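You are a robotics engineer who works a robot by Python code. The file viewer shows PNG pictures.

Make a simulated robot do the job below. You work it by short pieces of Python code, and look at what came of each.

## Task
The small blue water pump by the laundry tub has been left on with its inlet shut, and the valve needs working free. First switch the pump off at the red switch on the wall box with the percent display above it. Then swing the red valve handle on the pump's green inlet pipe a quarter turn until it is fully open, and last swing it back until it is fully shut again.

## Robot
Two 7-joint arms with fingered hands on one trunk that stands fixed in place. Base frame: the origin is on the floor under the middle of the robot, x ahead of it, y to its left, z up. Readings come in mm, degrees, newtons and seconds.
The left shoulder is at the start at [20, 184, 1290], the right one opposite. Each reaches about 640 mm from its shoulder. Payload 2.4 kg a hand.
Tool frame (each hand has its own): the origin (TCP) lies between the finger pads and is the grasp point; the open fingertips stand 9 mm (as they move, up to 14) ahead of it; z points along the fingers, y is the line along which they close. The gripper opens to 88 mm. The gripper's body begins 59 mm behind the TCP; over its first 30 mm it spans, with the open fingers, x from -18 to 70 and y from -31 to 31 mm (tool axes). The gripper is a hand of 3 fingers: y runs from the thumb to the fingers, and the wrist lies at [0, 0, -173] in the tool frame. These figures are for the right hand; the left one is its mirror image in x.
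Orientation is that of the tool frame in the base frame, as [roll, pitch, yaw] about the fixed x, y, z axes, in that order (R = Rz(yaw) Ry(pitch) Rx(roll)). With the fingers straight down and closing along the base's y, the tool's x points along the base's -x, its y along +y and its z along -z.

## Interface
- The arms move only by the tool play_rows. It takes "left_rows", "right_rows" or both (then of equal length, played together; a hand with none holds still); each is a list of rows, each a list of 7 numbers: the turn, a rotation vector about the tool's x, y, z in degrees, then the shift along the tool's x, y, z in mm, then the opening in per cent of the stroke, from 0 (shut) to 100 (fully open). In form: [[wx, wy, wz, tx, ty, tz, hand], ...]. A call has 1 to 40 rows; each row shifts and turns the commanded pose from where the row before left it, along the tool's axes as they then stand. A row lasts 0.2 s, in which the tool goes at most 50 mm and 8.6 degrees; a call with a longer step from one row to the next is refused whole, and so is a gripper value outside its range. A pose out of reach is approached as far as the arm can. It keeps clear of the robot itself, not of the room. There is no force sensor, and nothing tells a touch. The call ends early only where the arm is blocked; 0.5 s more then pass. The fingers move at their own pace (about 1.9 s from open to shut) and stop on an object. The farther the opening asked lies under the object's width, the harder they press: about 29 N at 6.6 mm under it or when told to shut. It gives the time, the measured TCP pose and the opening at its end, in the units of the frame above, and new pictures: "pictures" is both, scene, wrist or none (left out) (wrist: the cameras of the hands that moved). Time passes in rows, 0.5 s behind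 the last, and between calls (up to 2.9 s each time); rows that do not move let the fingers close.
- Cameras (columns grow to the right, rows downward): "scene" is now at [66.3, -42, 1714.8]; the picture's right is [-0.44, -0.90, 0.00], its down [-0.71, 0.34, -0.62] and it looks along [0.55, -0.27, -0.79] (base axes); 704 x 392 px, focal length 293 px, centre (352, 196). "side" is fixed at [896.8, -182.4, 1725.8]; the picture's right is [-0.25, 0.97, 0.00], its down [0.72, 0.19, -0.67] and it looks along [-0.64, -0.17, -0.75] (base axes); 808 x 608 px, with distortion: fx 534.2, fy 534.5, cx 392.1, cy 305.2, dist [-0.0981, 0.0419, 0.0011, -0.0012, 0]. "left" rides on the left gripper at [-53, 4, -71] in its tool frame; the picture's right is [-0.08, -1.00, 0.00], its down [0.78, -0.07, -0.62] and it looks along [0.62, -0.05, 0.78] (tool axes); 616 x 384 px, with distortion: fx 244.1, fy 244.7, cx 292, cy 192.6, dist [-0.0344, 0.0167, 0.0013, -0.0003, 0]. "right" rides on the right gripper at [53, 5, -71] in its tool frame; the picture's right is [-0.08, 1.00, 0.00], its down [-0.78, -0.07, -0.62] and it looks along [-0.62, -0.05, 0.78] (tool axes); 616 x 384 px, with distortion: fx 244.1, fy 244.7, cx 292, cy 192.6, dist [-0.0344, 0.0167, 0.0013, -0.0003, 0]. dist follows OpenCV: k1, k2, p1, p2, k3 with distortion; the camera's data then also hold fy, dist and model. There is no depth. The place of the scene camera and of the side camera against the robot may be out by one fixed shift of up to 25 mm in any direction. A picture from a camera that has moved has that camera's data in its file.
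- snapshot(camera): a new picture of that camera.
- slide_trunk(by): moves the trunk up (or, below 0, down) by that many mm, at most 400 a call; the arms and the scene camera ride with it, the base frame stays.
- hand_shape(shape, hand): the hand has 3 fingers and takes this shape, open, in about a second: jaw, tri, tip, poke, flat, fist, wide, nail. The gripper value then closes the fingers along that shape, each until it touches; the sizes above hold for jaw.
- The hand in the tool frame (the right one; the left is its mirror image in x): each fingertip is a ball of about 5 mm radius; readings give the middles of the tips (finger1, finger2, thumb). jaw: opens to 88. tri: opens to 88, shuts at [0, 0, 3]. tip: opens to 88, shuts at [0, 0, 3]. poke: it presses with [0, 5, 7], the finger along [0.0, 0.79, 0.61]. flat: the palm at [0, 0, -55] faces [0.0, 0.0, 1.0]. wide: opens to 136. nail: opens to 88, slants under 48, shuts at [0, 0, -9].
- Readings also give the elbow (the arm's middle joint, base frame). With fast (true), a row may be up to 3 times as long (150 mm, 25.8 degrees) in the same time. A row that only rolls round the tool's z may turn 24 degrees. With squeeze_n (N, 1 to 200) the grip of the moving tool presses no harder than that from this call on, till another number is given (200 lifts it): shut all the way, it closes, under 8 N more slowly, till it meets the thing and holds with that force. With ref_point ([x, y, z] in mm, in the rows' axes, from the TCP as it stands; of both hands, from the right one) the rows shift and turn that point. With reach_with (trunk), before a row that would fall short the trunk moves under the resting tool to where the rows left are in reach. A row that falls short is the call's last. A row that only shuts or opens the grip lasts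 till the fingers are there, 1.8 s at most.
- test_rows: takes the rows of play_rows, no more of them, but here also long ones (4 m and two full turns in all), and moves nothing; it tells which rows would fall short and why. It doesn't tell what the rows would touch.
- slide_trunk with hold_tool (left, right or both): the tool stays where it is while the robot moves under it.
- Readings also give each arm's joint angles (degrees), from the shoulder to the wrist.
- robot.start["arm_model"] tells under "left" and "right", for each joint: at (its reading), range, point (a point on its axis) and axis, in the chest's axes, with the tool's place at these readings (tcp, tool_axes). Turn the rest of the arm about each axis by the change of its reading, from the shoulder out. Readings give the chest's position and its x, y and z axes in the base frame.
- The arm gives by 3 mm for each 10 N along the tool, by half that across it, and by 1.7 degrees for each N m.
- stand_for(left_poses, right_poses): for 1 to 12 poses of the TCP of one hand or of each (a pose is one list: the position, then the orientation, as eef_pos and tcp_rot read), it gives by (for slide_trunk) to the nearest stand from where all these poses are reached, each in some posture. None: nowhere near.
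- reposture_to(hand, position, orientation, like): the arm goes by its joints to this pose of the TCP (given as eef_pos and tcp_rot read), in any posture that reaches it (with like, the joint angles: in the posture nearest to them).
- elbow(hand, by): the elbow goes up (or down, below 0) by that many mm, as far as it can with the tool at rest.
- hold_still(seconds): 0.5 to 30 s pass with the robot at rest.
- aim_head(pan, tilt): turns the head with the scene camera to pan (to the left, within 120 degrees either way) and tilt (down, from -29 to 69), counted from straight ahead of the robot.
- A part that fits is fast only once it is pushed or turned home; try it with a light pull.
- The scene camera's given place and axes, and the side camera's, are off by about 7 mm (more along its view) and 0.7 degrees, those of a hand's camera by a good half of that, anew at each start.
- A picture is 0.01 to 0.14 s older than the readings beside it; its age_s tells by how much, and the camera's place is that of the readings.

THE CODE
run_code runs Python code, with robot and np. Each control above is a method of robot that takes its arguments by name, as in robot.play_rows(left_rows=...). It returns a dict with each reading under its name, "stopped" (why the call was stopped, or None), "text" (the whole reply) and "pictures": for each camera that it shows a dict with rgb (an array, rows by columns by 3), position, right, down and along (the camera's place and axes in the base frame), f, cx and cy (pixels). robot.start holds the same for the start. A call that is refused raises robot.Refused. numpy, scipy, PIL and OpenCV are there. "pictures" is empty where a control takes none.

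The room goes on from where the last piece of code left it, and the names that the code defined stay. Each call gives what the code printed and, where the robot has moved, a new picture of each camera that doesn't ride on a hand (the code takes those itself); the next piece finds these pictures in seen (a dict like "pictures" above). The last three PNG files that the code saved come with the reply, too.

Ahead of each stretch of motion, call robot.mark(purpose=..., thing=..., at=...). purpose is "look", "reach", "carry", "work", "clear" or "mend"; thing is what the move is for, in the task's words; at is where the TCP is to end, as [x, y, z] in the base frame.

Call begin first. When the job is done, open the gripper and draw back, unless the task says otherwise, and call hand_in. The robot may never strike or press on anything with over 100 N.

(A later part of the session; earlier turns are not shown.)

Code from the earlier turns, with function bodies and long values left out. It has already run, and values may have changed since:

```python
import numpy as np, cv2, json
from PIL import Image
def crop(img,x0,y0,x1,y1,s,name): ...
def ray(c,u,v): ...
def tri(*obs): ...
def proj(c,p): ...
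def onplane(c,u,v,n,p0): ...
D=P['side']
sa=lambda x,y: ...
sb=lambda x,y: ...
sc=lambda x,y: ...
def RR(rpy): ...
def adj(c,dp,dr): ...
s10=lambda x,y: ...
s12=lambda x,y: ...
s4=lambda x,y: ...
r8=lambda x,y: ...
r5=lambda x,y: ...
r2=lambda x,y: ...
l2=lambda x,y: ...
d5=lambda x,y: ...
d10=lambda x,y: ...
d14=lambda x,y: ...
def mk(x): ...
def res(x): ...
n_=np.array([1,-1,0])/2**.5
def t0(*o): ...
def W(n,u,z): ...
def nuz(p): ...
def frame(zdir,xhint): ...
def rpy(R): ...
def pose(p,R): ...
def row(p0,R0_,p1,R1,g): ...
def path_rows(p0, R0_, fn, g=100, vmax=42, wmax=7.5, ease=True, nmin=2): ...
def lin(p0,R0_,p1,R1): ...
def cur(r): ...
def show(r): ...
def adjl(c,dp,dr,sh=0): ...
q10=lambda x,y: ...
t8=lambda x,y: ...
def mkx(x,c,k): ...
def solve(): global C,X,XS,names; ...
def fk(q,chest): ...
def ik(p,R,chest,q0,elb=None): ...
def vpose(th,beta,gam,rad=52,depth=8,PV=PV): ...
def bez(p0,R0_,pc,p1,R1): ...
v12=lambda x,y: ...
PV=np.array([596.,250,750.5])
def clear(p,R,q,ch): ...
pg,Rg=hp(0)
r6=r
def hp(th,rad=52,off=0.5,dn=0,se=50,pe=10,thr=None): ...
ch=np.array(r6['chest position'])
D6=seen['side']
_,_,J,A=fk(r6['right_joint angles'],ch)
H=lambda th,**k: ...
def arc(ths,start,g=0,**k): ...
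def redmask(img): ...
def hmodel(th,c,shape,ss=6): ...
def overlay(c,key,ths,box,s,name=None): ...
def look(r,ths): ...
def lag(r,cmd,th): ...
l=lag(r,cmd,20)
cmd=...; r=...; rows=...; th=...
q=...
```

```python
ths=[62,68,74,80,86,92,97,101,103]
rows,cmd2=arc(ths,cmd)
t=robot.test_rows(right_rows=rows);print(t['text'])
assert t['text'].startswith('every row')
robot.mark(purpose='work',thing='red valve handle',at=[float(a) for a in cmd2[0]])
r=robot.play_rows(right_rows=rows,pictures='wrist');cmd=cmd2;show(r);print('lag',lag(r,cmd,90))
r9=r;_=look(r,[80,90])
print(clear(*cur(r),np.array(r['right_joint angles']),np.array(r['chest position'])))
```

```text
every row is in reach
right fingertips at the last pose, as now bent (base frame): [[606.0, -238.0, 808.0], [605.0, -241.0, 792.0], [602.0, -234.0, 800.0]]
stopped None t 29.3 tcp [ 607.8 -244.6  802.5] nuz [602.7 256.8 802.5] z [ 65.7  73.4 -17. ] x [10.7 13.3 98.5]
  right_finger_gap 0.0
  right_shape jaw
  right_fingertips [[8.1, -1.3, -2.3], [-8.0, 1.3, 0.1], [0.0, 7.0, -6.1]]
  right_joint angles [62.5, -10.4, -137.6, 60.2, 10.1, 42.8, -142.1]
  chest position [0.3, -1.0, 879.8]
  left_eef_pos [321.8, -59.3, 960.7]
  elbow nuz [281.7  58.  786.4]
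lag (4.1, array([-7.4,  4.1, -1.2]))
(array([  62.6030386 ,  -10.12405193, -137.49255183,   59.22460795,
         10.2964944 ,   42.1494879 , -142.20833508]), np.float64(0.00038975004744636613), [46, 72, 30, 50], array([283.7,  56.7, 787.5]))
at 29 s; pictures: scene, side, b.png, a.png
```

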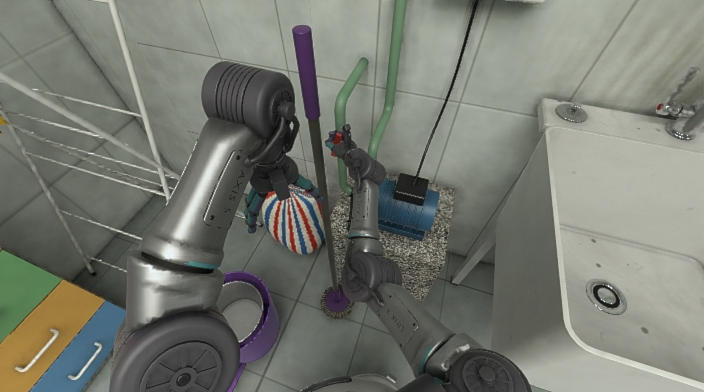

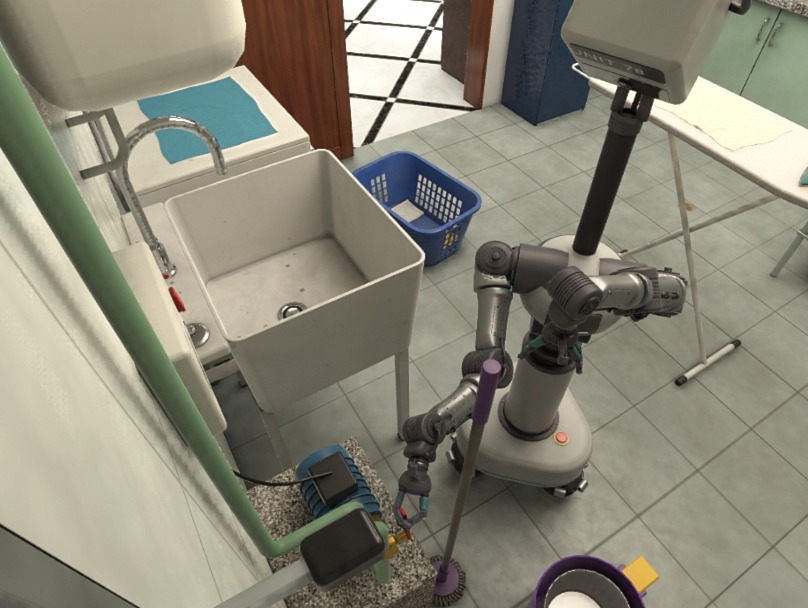

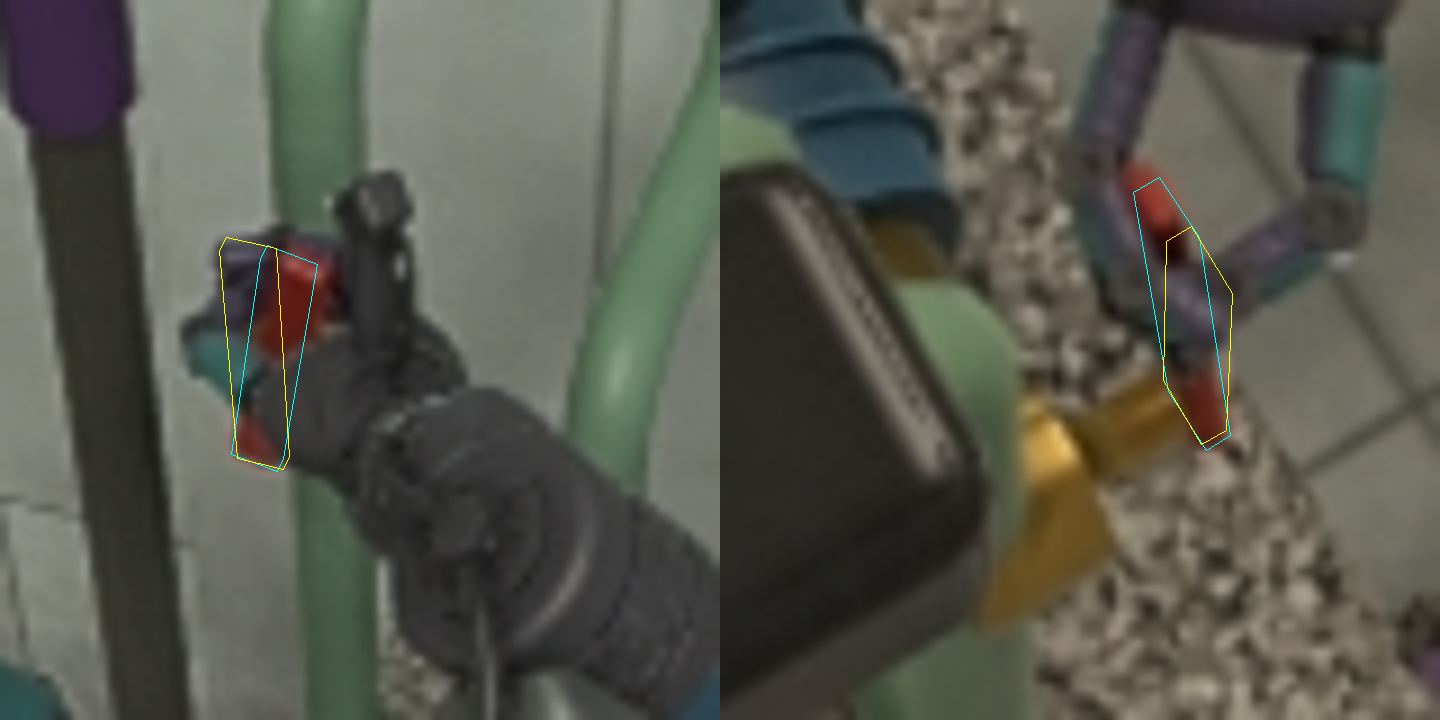

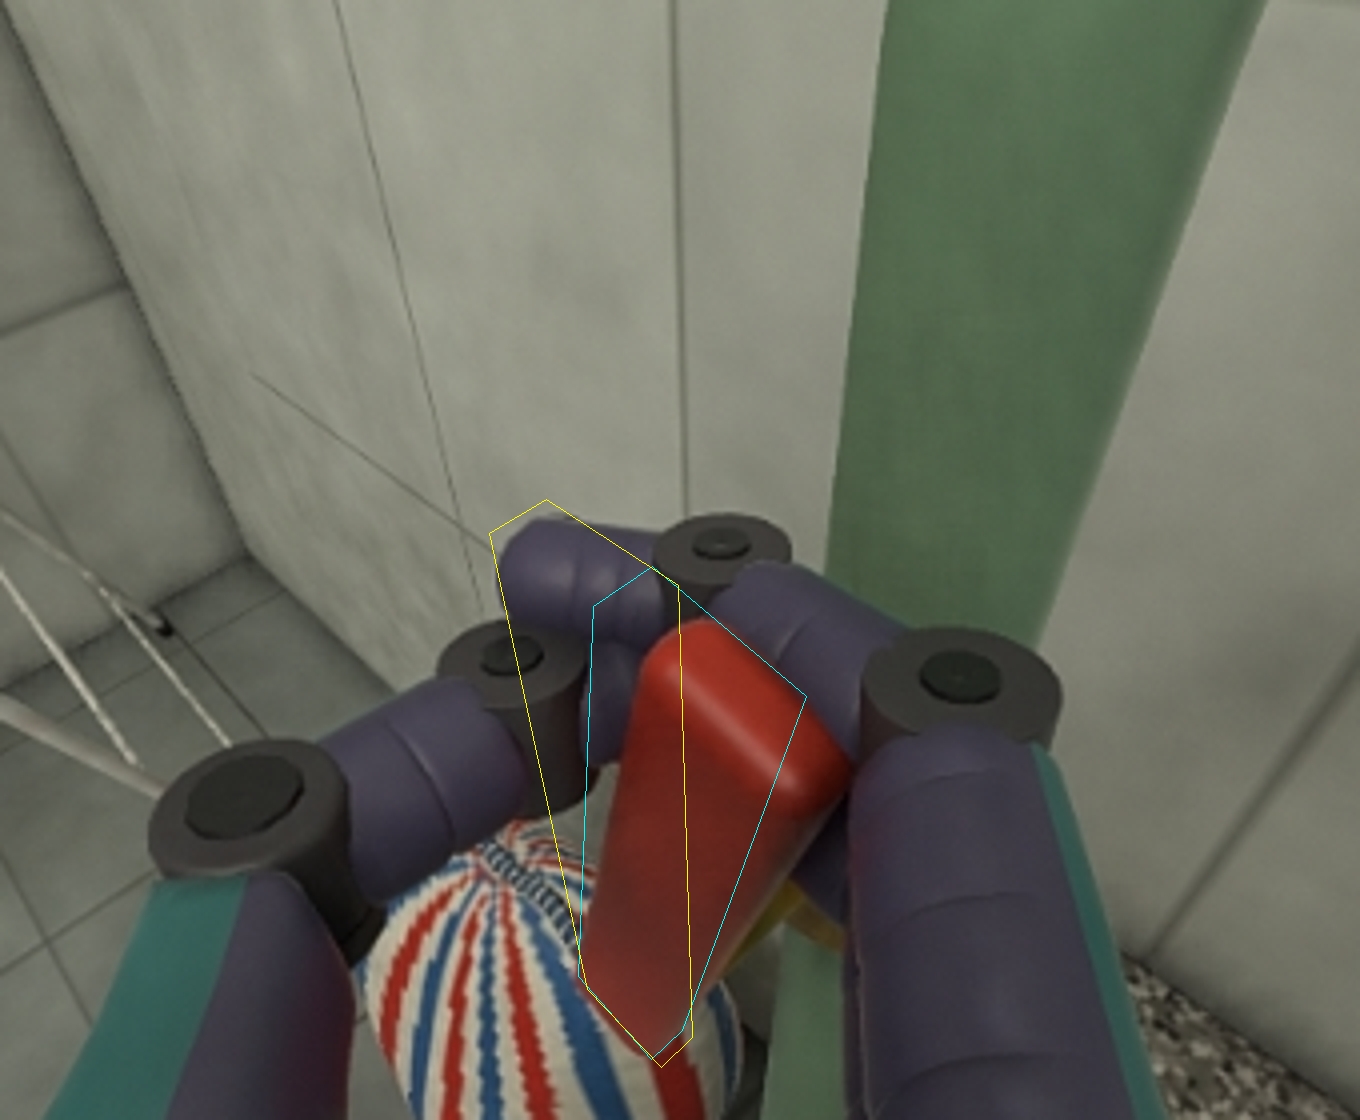

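```python
_,Re=H(90,se=51)
pe_=W(595.3,276.5,803.5)
rows=path_rows(*cmd,lin(*cmd,pe_,Re),g=0,vmax=4.6)
t=robot.test_rows(right_rows=rows);print(len(rows),t['text'],clear(pe_+6*n_,Re,np.array(r9['right_joint angles']),ch))
assert t['text'].startswith('every row')
robot.mark(purpose='work',thing='red valve handle',at=[float(a) for a in pe_])
r=robot.play_rows(right_rows=rows,pictures='wrist');cmd=(pe_,Re);show(r);print('lag',lag(r,cmd,90))
r10=r;Sx,Dx=look(r,[85,90])
print(clear(*cur(r),np.array(r['right_joint angles']),np.array(r['chest position'])))
```

```text
5 every row is in reach
right fingertips at the last pose, as now bent (base frame): [[615.0, -223.0, 810.0], [614.0, -226.0, 794.0], [610.0, -233.0, 803.0]] (array([  65.63269082,   -8.38049636, -137.84318898,   51.32358574,
         12.28526608,   39.86161195, -143.63999256]), np.float64(0.004028074945845686), [39, 68, 20, 39], array([292.6,  56.4, 799.1]))
stopped None t 30.8 tcp [ 617.2 -234.8  803.8] nuz [602.5 270.4 803.8] z [ 61.5  76.9 -17.4] x [10.3 14.  98.5]
  right_finger_gap 0.0
  right_shape jaw
  right_fingertips [[8.1, -4.9, -1.2], [-8.2, -3.0, 0.0], [-0.3, 10.8, -6.3]]
  right_joint angles [66.2, -9.3, -134.6, 53.0, 11.7, 41.9, -146.8]
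  chest position [1.9, -2.0, 879.3]
  left_eef_pos [320.0, -59.6, 959.9]
  elbow nuz [290.1  59.4 799.9]
lag (6.1, array([-7.2,  6.1, -0.3]))
(array([  65.83668714,   -9.60466025, -134.57900635,   53.82826365,
         11.58751341,   42.31677681, -146.68179566]), np.float64(0.00037846203960386493), [45, 72, 29, 45], array([291.2,  58.3, 798.6]))
at 31 s; pictures: scene, side, b.png, a.png
```

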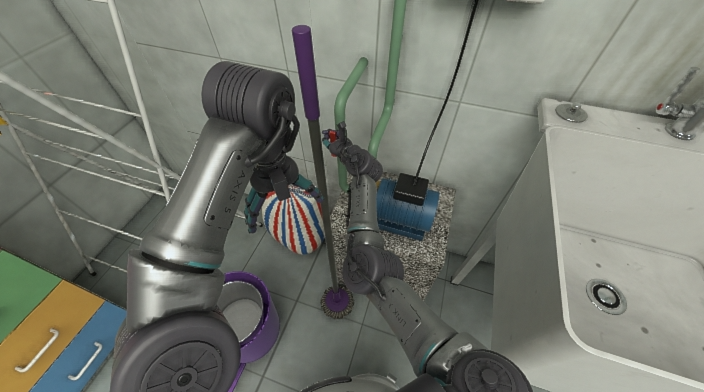

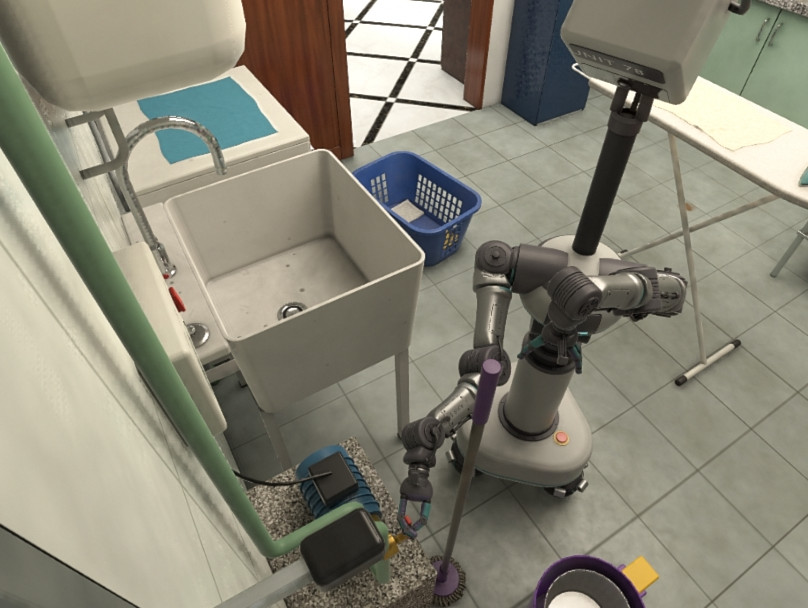

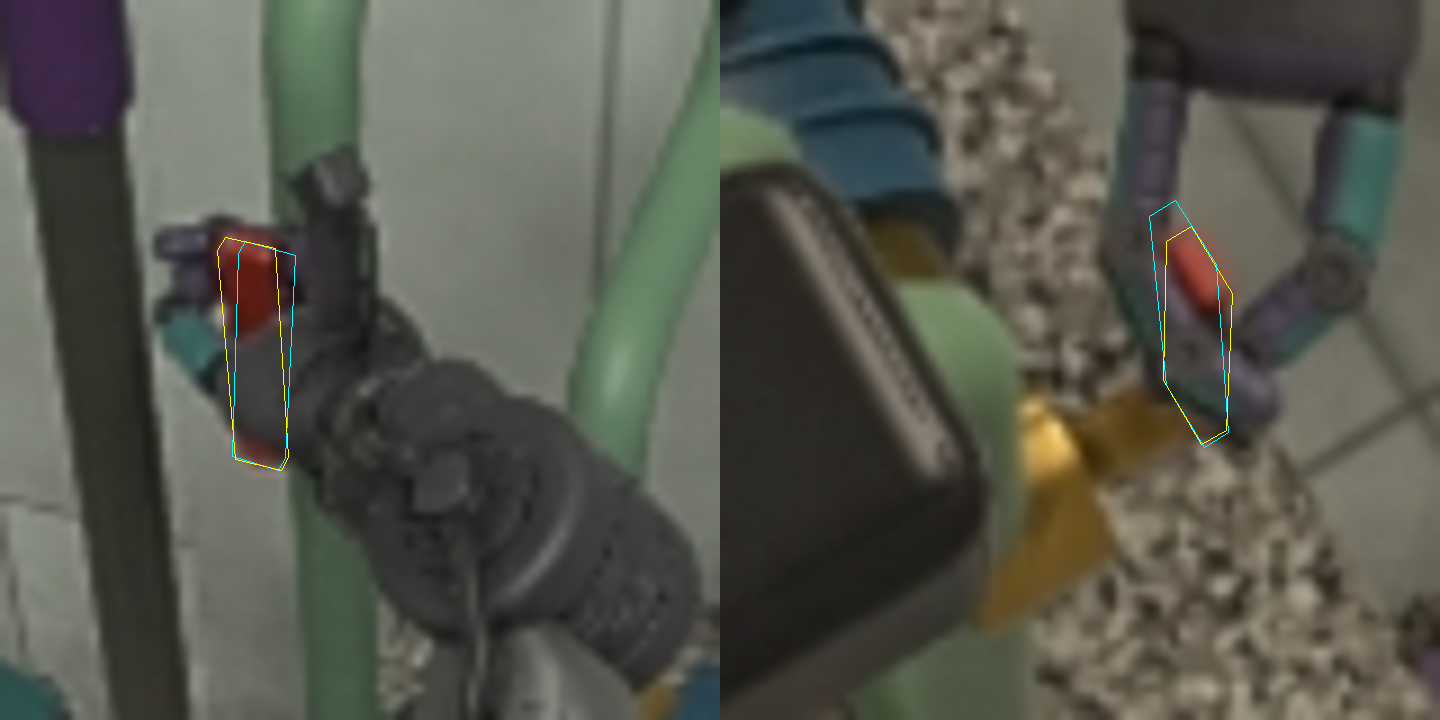

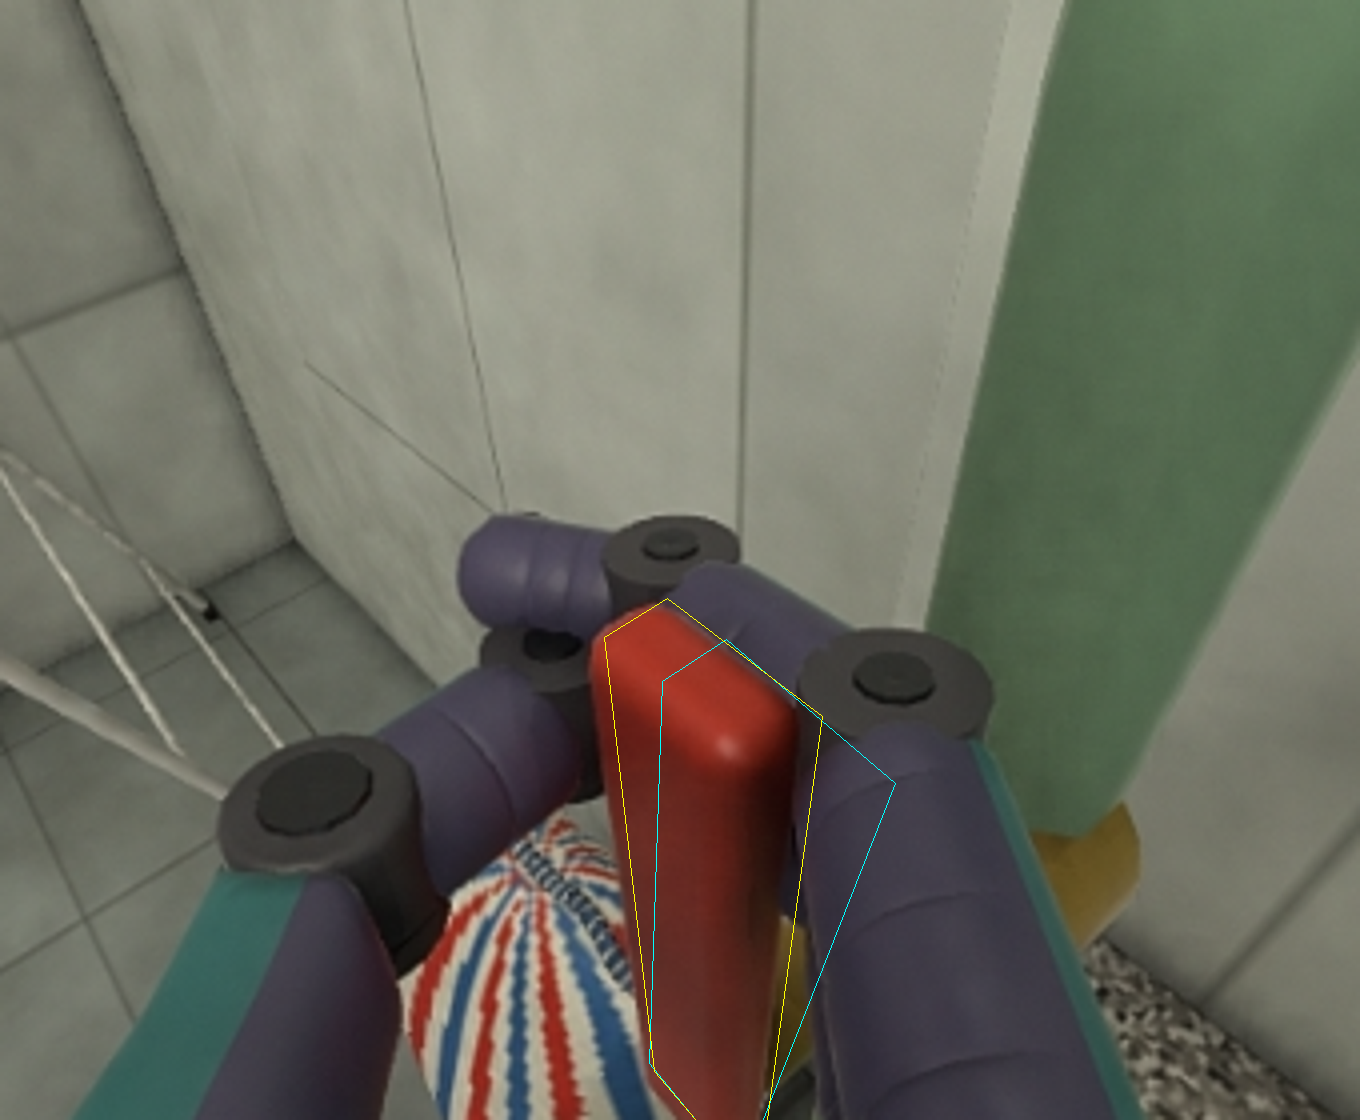

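```python
def G(th):
    thr=np.clip(th,0,90);k=thr/90
    a=np.radians(thr);s=np.radians(25+26*k);pi=np.radians(40-30*k)
    h=W(0,-np.cos(a),np.sin(a));t=W(0,np.sin(a),np.cos(a))
    z=np.cos(pi)*np.cos(s)*n_-np.sin(pi)*h+np.cos(pi)*np.sin(s)*t
    R=frame(z,h);b=np.radians(th)
    return W(*PV)+(53+3*k)*W(0,-np.cos(b),np.sin(b))+R@[0,-(2+3*k),15+2*k],R
ths=[91,85,78,70,62,54,46,38,30,22,15,8,2,-3,-6]
ps=[cmd]+[G(t) for t in ths]
rows=[row(*a,*b,0) for a,b in zip(ps[:-1],ps[1:])]
A_=np.array(rows);print(np.linalg.norm(A_[:,:3],axis=1).round(1),np.linalg.norm(A_[:,3:6],axis=1).round(1))
q=np.array(r10['right_joint angles'])
for t_,pz in zip(ths,ps[1:]):
    q,e,c,el=clear(*pz,q,ch);print(t_,nuz(pz[0]),q.round(0),round(e,1),c)
t=robot.test_rows(right_rows=rows);print(t['text'])
assert t['text'].startswith('every row')
robot.mark(purpose='work',thing='red valve handle',at=[float(a) for a in ps[-1][0]])
r=robot.play_rows(right_rows=rows,pictures='wrist');cmd=ps[-1];show(r);print('lag',lag(r,cmd,0))
r11=r;Sx,Dx=look(r,[5,0])
```

```text
[0.  4.1 5.8 6.7 6.8 6.9 7.  7.1 7.2 7.3 6.5 6.6 5.7 1.9 0. ] [11.9  6.1  7.1  8.   7.9  7.8  7.7  7.5  7.4  7.3  6.3  6.2  5.3  4.5
  2.8]
91 [602.7 267.1 803.5] [  66.   -9. -134.   55.   12.   43. -146.] 0.0 [46, 72, 31, 47]
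85 [603.1 261.1 804.1] [  64.  -11. -133.   57.   14.   42. -146.] 0.0 [48, 71, 37, 51]
78 [603.6 254.  804.1] [  63.  -12. -131.   60.   18.   41. -146.] 0.0 [50, 69, 44, 55]
70 [604.1 246.1 802.9] [  61.  -13. -129.   62.   22.   40. -145.] 0.0 [53, 67, 52, 59]
62 [604.5 238.6 800.7] [  60.  -14. -127.   64.   27.   39. -144.] 0.0 [56, 65, 60, 63]
54 [604.9 231.6 797.4] [  59.  -15. -125.   65.   32.   39. -144.] 0.0 [59, 63, 68, 67]
46 [605.2 225.2 793.1] [  59.  -15. -123.   65.   38.   38. -143.] 0.0 [62, 61, 77, 70]
38 [605.5 219.7 788. ] [  58.  -15. -121.   65.   43.   38. -143.] 0.0 [64, 60, 76, 74]
30 [605.6 215.  782.3] [  58.  -15. -118.   64.   49.   39. -143.] 0.0 [67, 59, 73, 76]
22 [605.7 211.3 776. ] [  57.  -15. -116.   62.   55.   40. -143.] 0.0 [69, 58, 71, 78]
15 [605.7 209.  770.1] [  57.  -14. -113.   60.   61.   42. -143.] 0.0 [71, 57, 68, 80]
8 [605.7 207.4 764.1] [  58.  -13. -111.   56.   66.   44. -144.] 0.0 [72, 57, 64, 81]
2 [605.6 206.7 758.9] [  58.  -12. -108.   52.   70.   46. -145.] 0.0 [72, 57, 60, 81]
-3 [605.6 206.7 754.4] [  58.  -11. -107.   50.   72.   47. -146.] 0.0 [72, 57, 59, 81]
-6 [605.6 206.9 751.6] [  58.  -10. -107.   49.   73.   47. -147.] 0.0 [72, 57, 58, 81]
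every row is in reach
right fingertips at the last pose, as now bent (base frame): [[570.0, -288.0, 757.0], [574.0, -274.0, 751.0], [571.0, -285.0, 739.0]]
stopped None t 34.1 tcp [ 578.8 -288.7  759.5] nuz [613.4 205.1 759.5] z [69.4 63.7 33.5] x [ 57.3 -77.1  27.9]
  right_finger_gap 0.0
  right_shape jaw
  right_fingertips [[8.1, -14.8, -5.1], [-8.1, -5.6, 0.5], [-0.4, 9.0, -3.9]]
  right_joint angles [59.7, -8.4, -106.2, 45.5, 73.1, 46.9, -149.1]
  chest position [-0.6, -0.4, 878.3]
  left_eef_pos [320.3, -59.2, 961.0]
  elbow nuz [288.   37.4 764.8]
lag (-7.9, array([-7.8,  1.8, -7.9]))
at 34 s; pictures: scene, side, b.png, a.png
```

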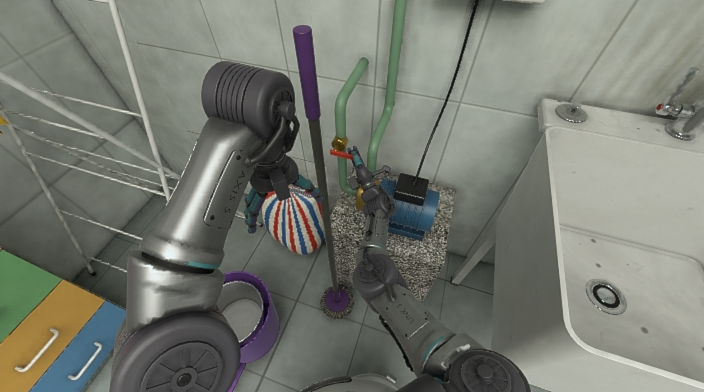

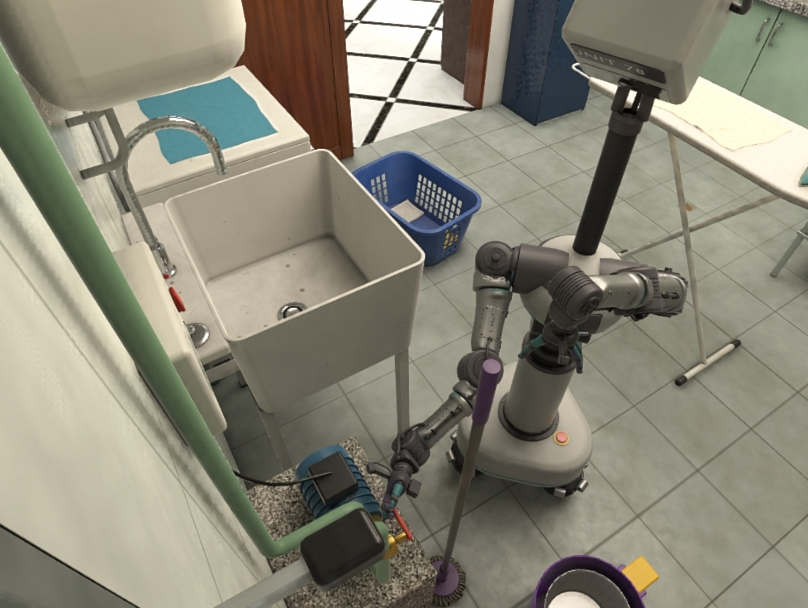

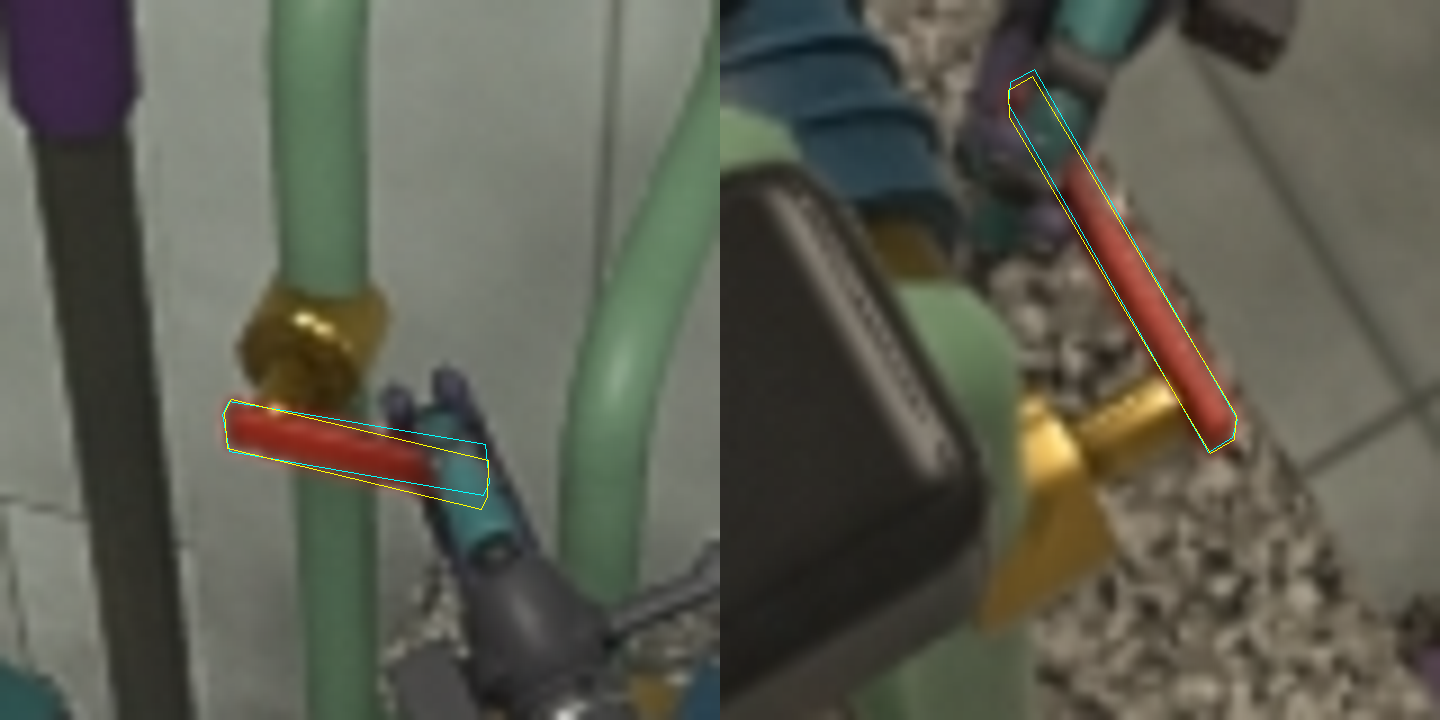

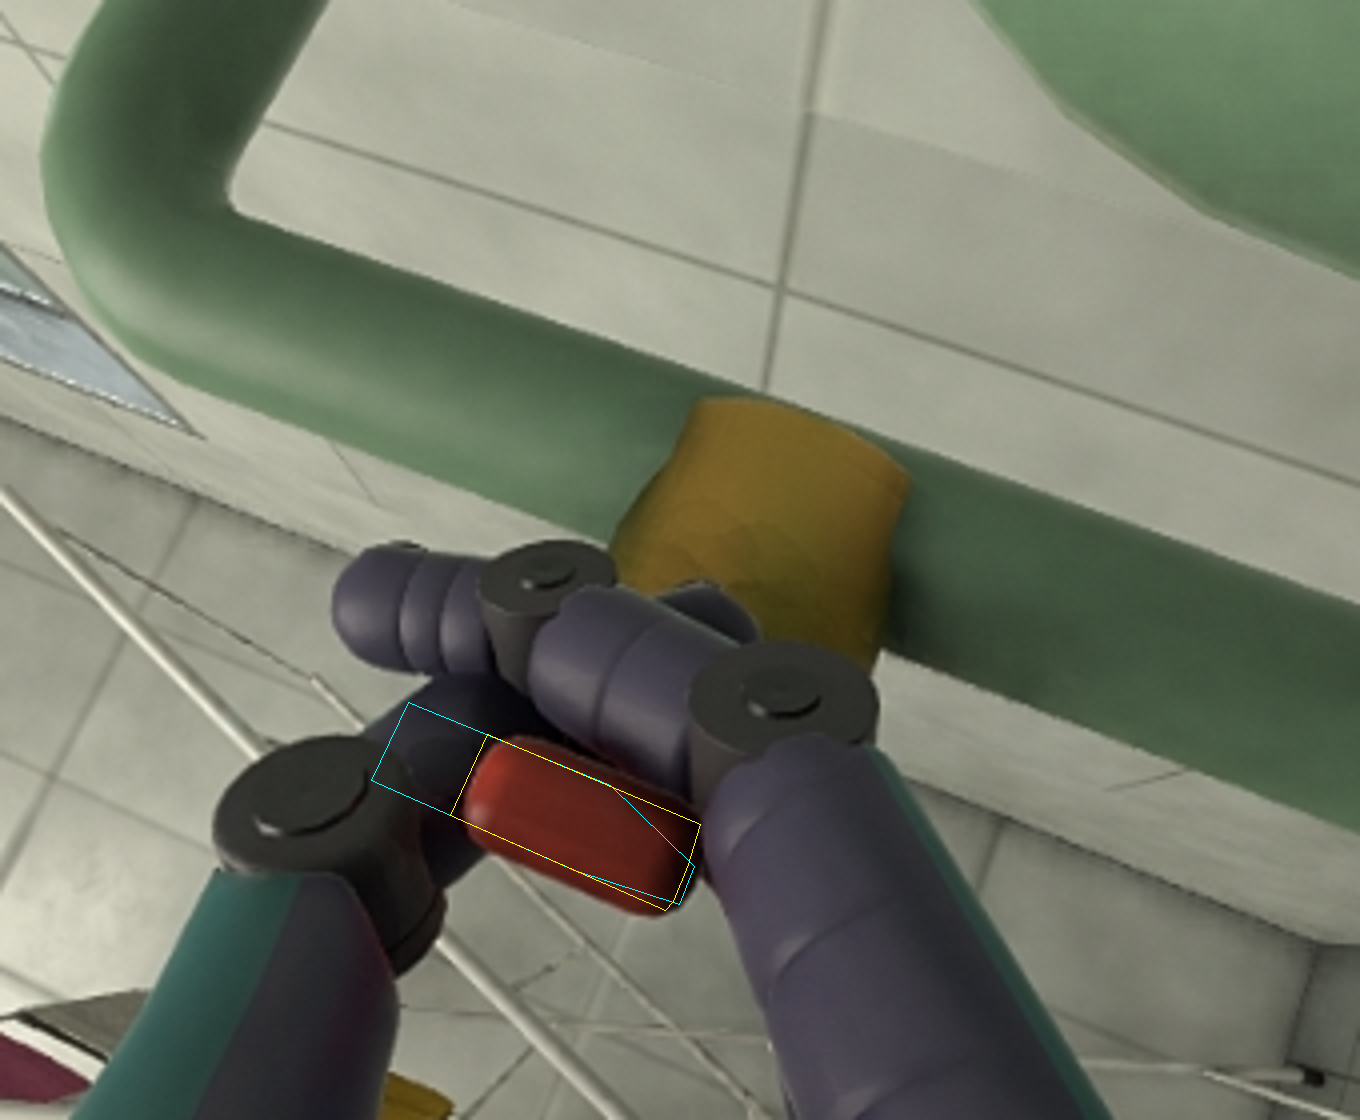

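```python
pf=cmd[0]+cmd[1]@[0,-22,-115]
robot.mark(purpose='clear',thing='red valve handle',at=[float(a) for a in pf])
rows=[[0,0,0,0,0,0,52],[0,0,0,0,-2,-8,55],[0,0,0,0,-1,-18,62],[0,0,0,0,-3,-26,75],[0,0,0,0,-6,-28,90],[0,0,0,0,-7,-24,100],[0,0,0,0,-3,-11,100]]
t=robot.test_rows(right_rows=rows);print(t['text'],nuz(pf))
assert t['text'].startswith('every row')
r=robot.play_rows(right_rows=rows,pictures='wrist');show(r)
r12=r;Sx,Dx=look(r,[0])
a=np.array(Image.fromarray(D['rgb'][270:340,150:210]).resize((600,700),Image.BICUBIC));b=np.array(Image.fromarray(Dx['rgb'][270:340,150:210]).resize((600,700),Image.BICUBIC))
Image.fromarray(np.hstack([a,b])).save('c.png')
```

```text
every row is in reach
right fingertips at the last pose, as now bent (base frame): [[448.0, -275.0, 747.0], [458.0, -262.0, 737.0], [457.0, -274.0, 724.0]] [516.4 133.  734.3]
stopped None t 38.1 tcp [ 458.  -271.2  732.6] nuz [515.6 132.1 732.6] z [69.  64.6 32.5] x [ 58.4 -76.3  27.7]
  right_finger_gap 87.6
  right_shape jaw
  right_fingertips [[8.0, 50.3, 4.0], [-8.1, 49.7, 4.7], [0.3, -50.6, 3.0]]
  right_joint angles [85.2, -19.1, -43.9, 94.6, 31.4, 97.5, -154.0]
  chest position [0.8, 0.9, 879.8]
  left_eef_pos [321.1, -57.4, 960.5]
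  elbow nuz [262.2  89.5 842.7]
at 38 s; pictures: scene, side, b.png, a.png, c.png
```

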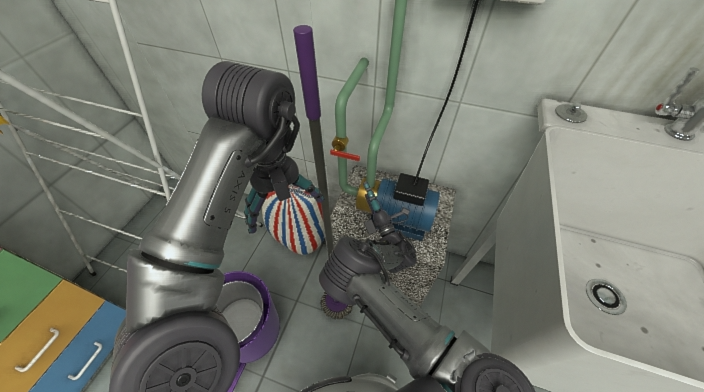

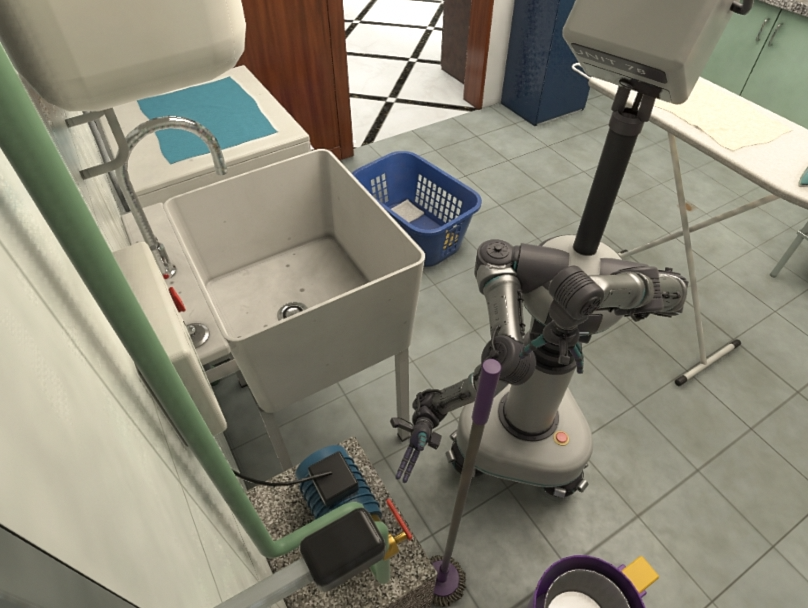

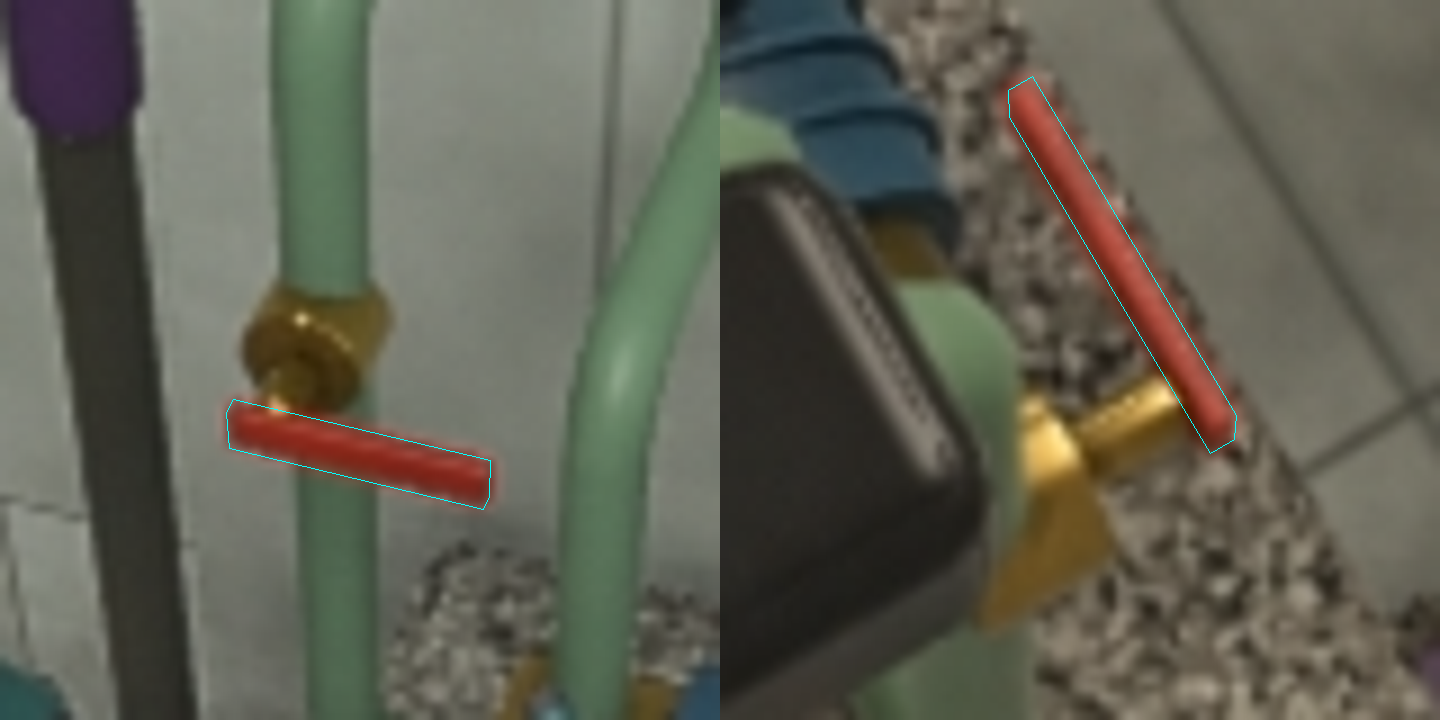

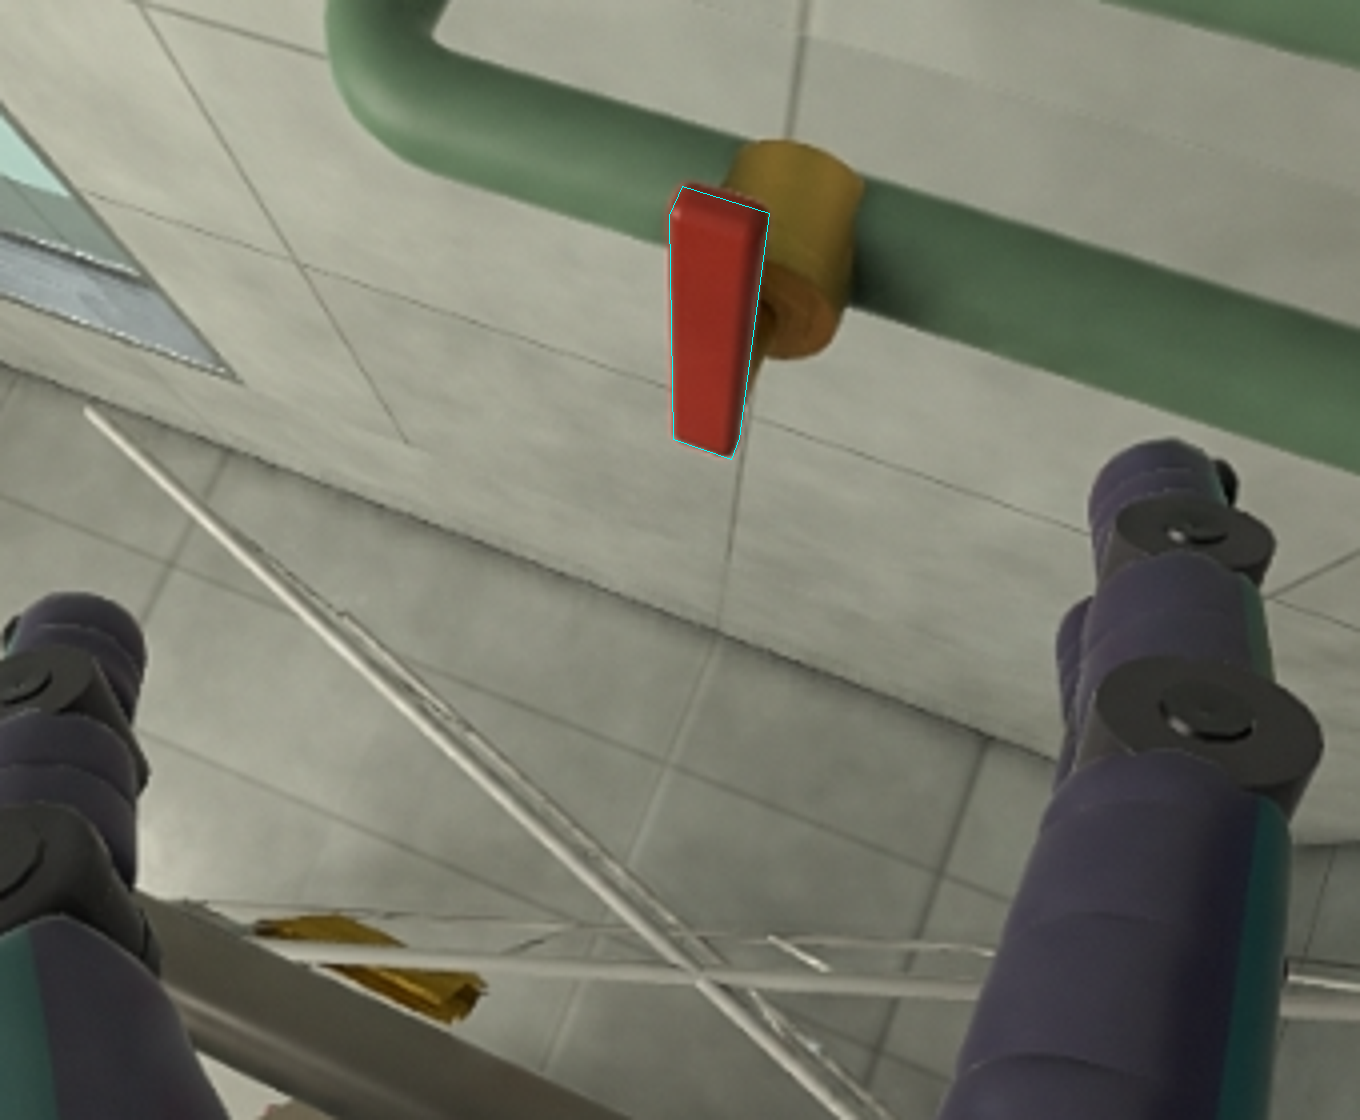

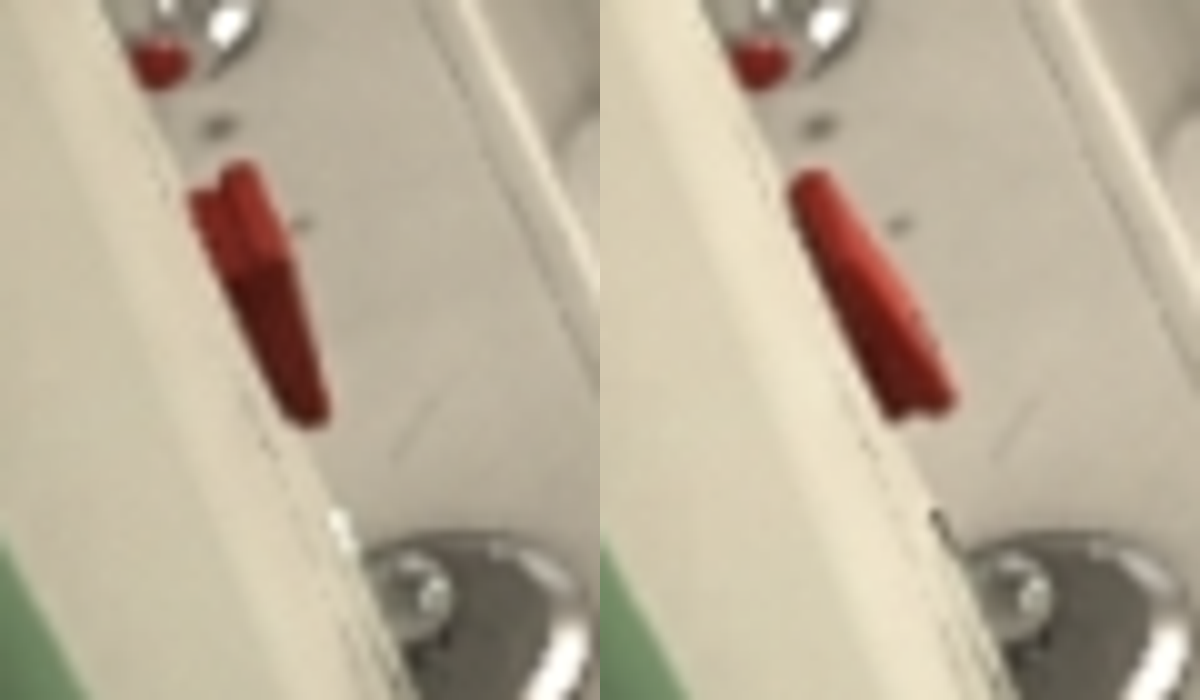

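Request:
hand_in()

```text
Handed in.
```

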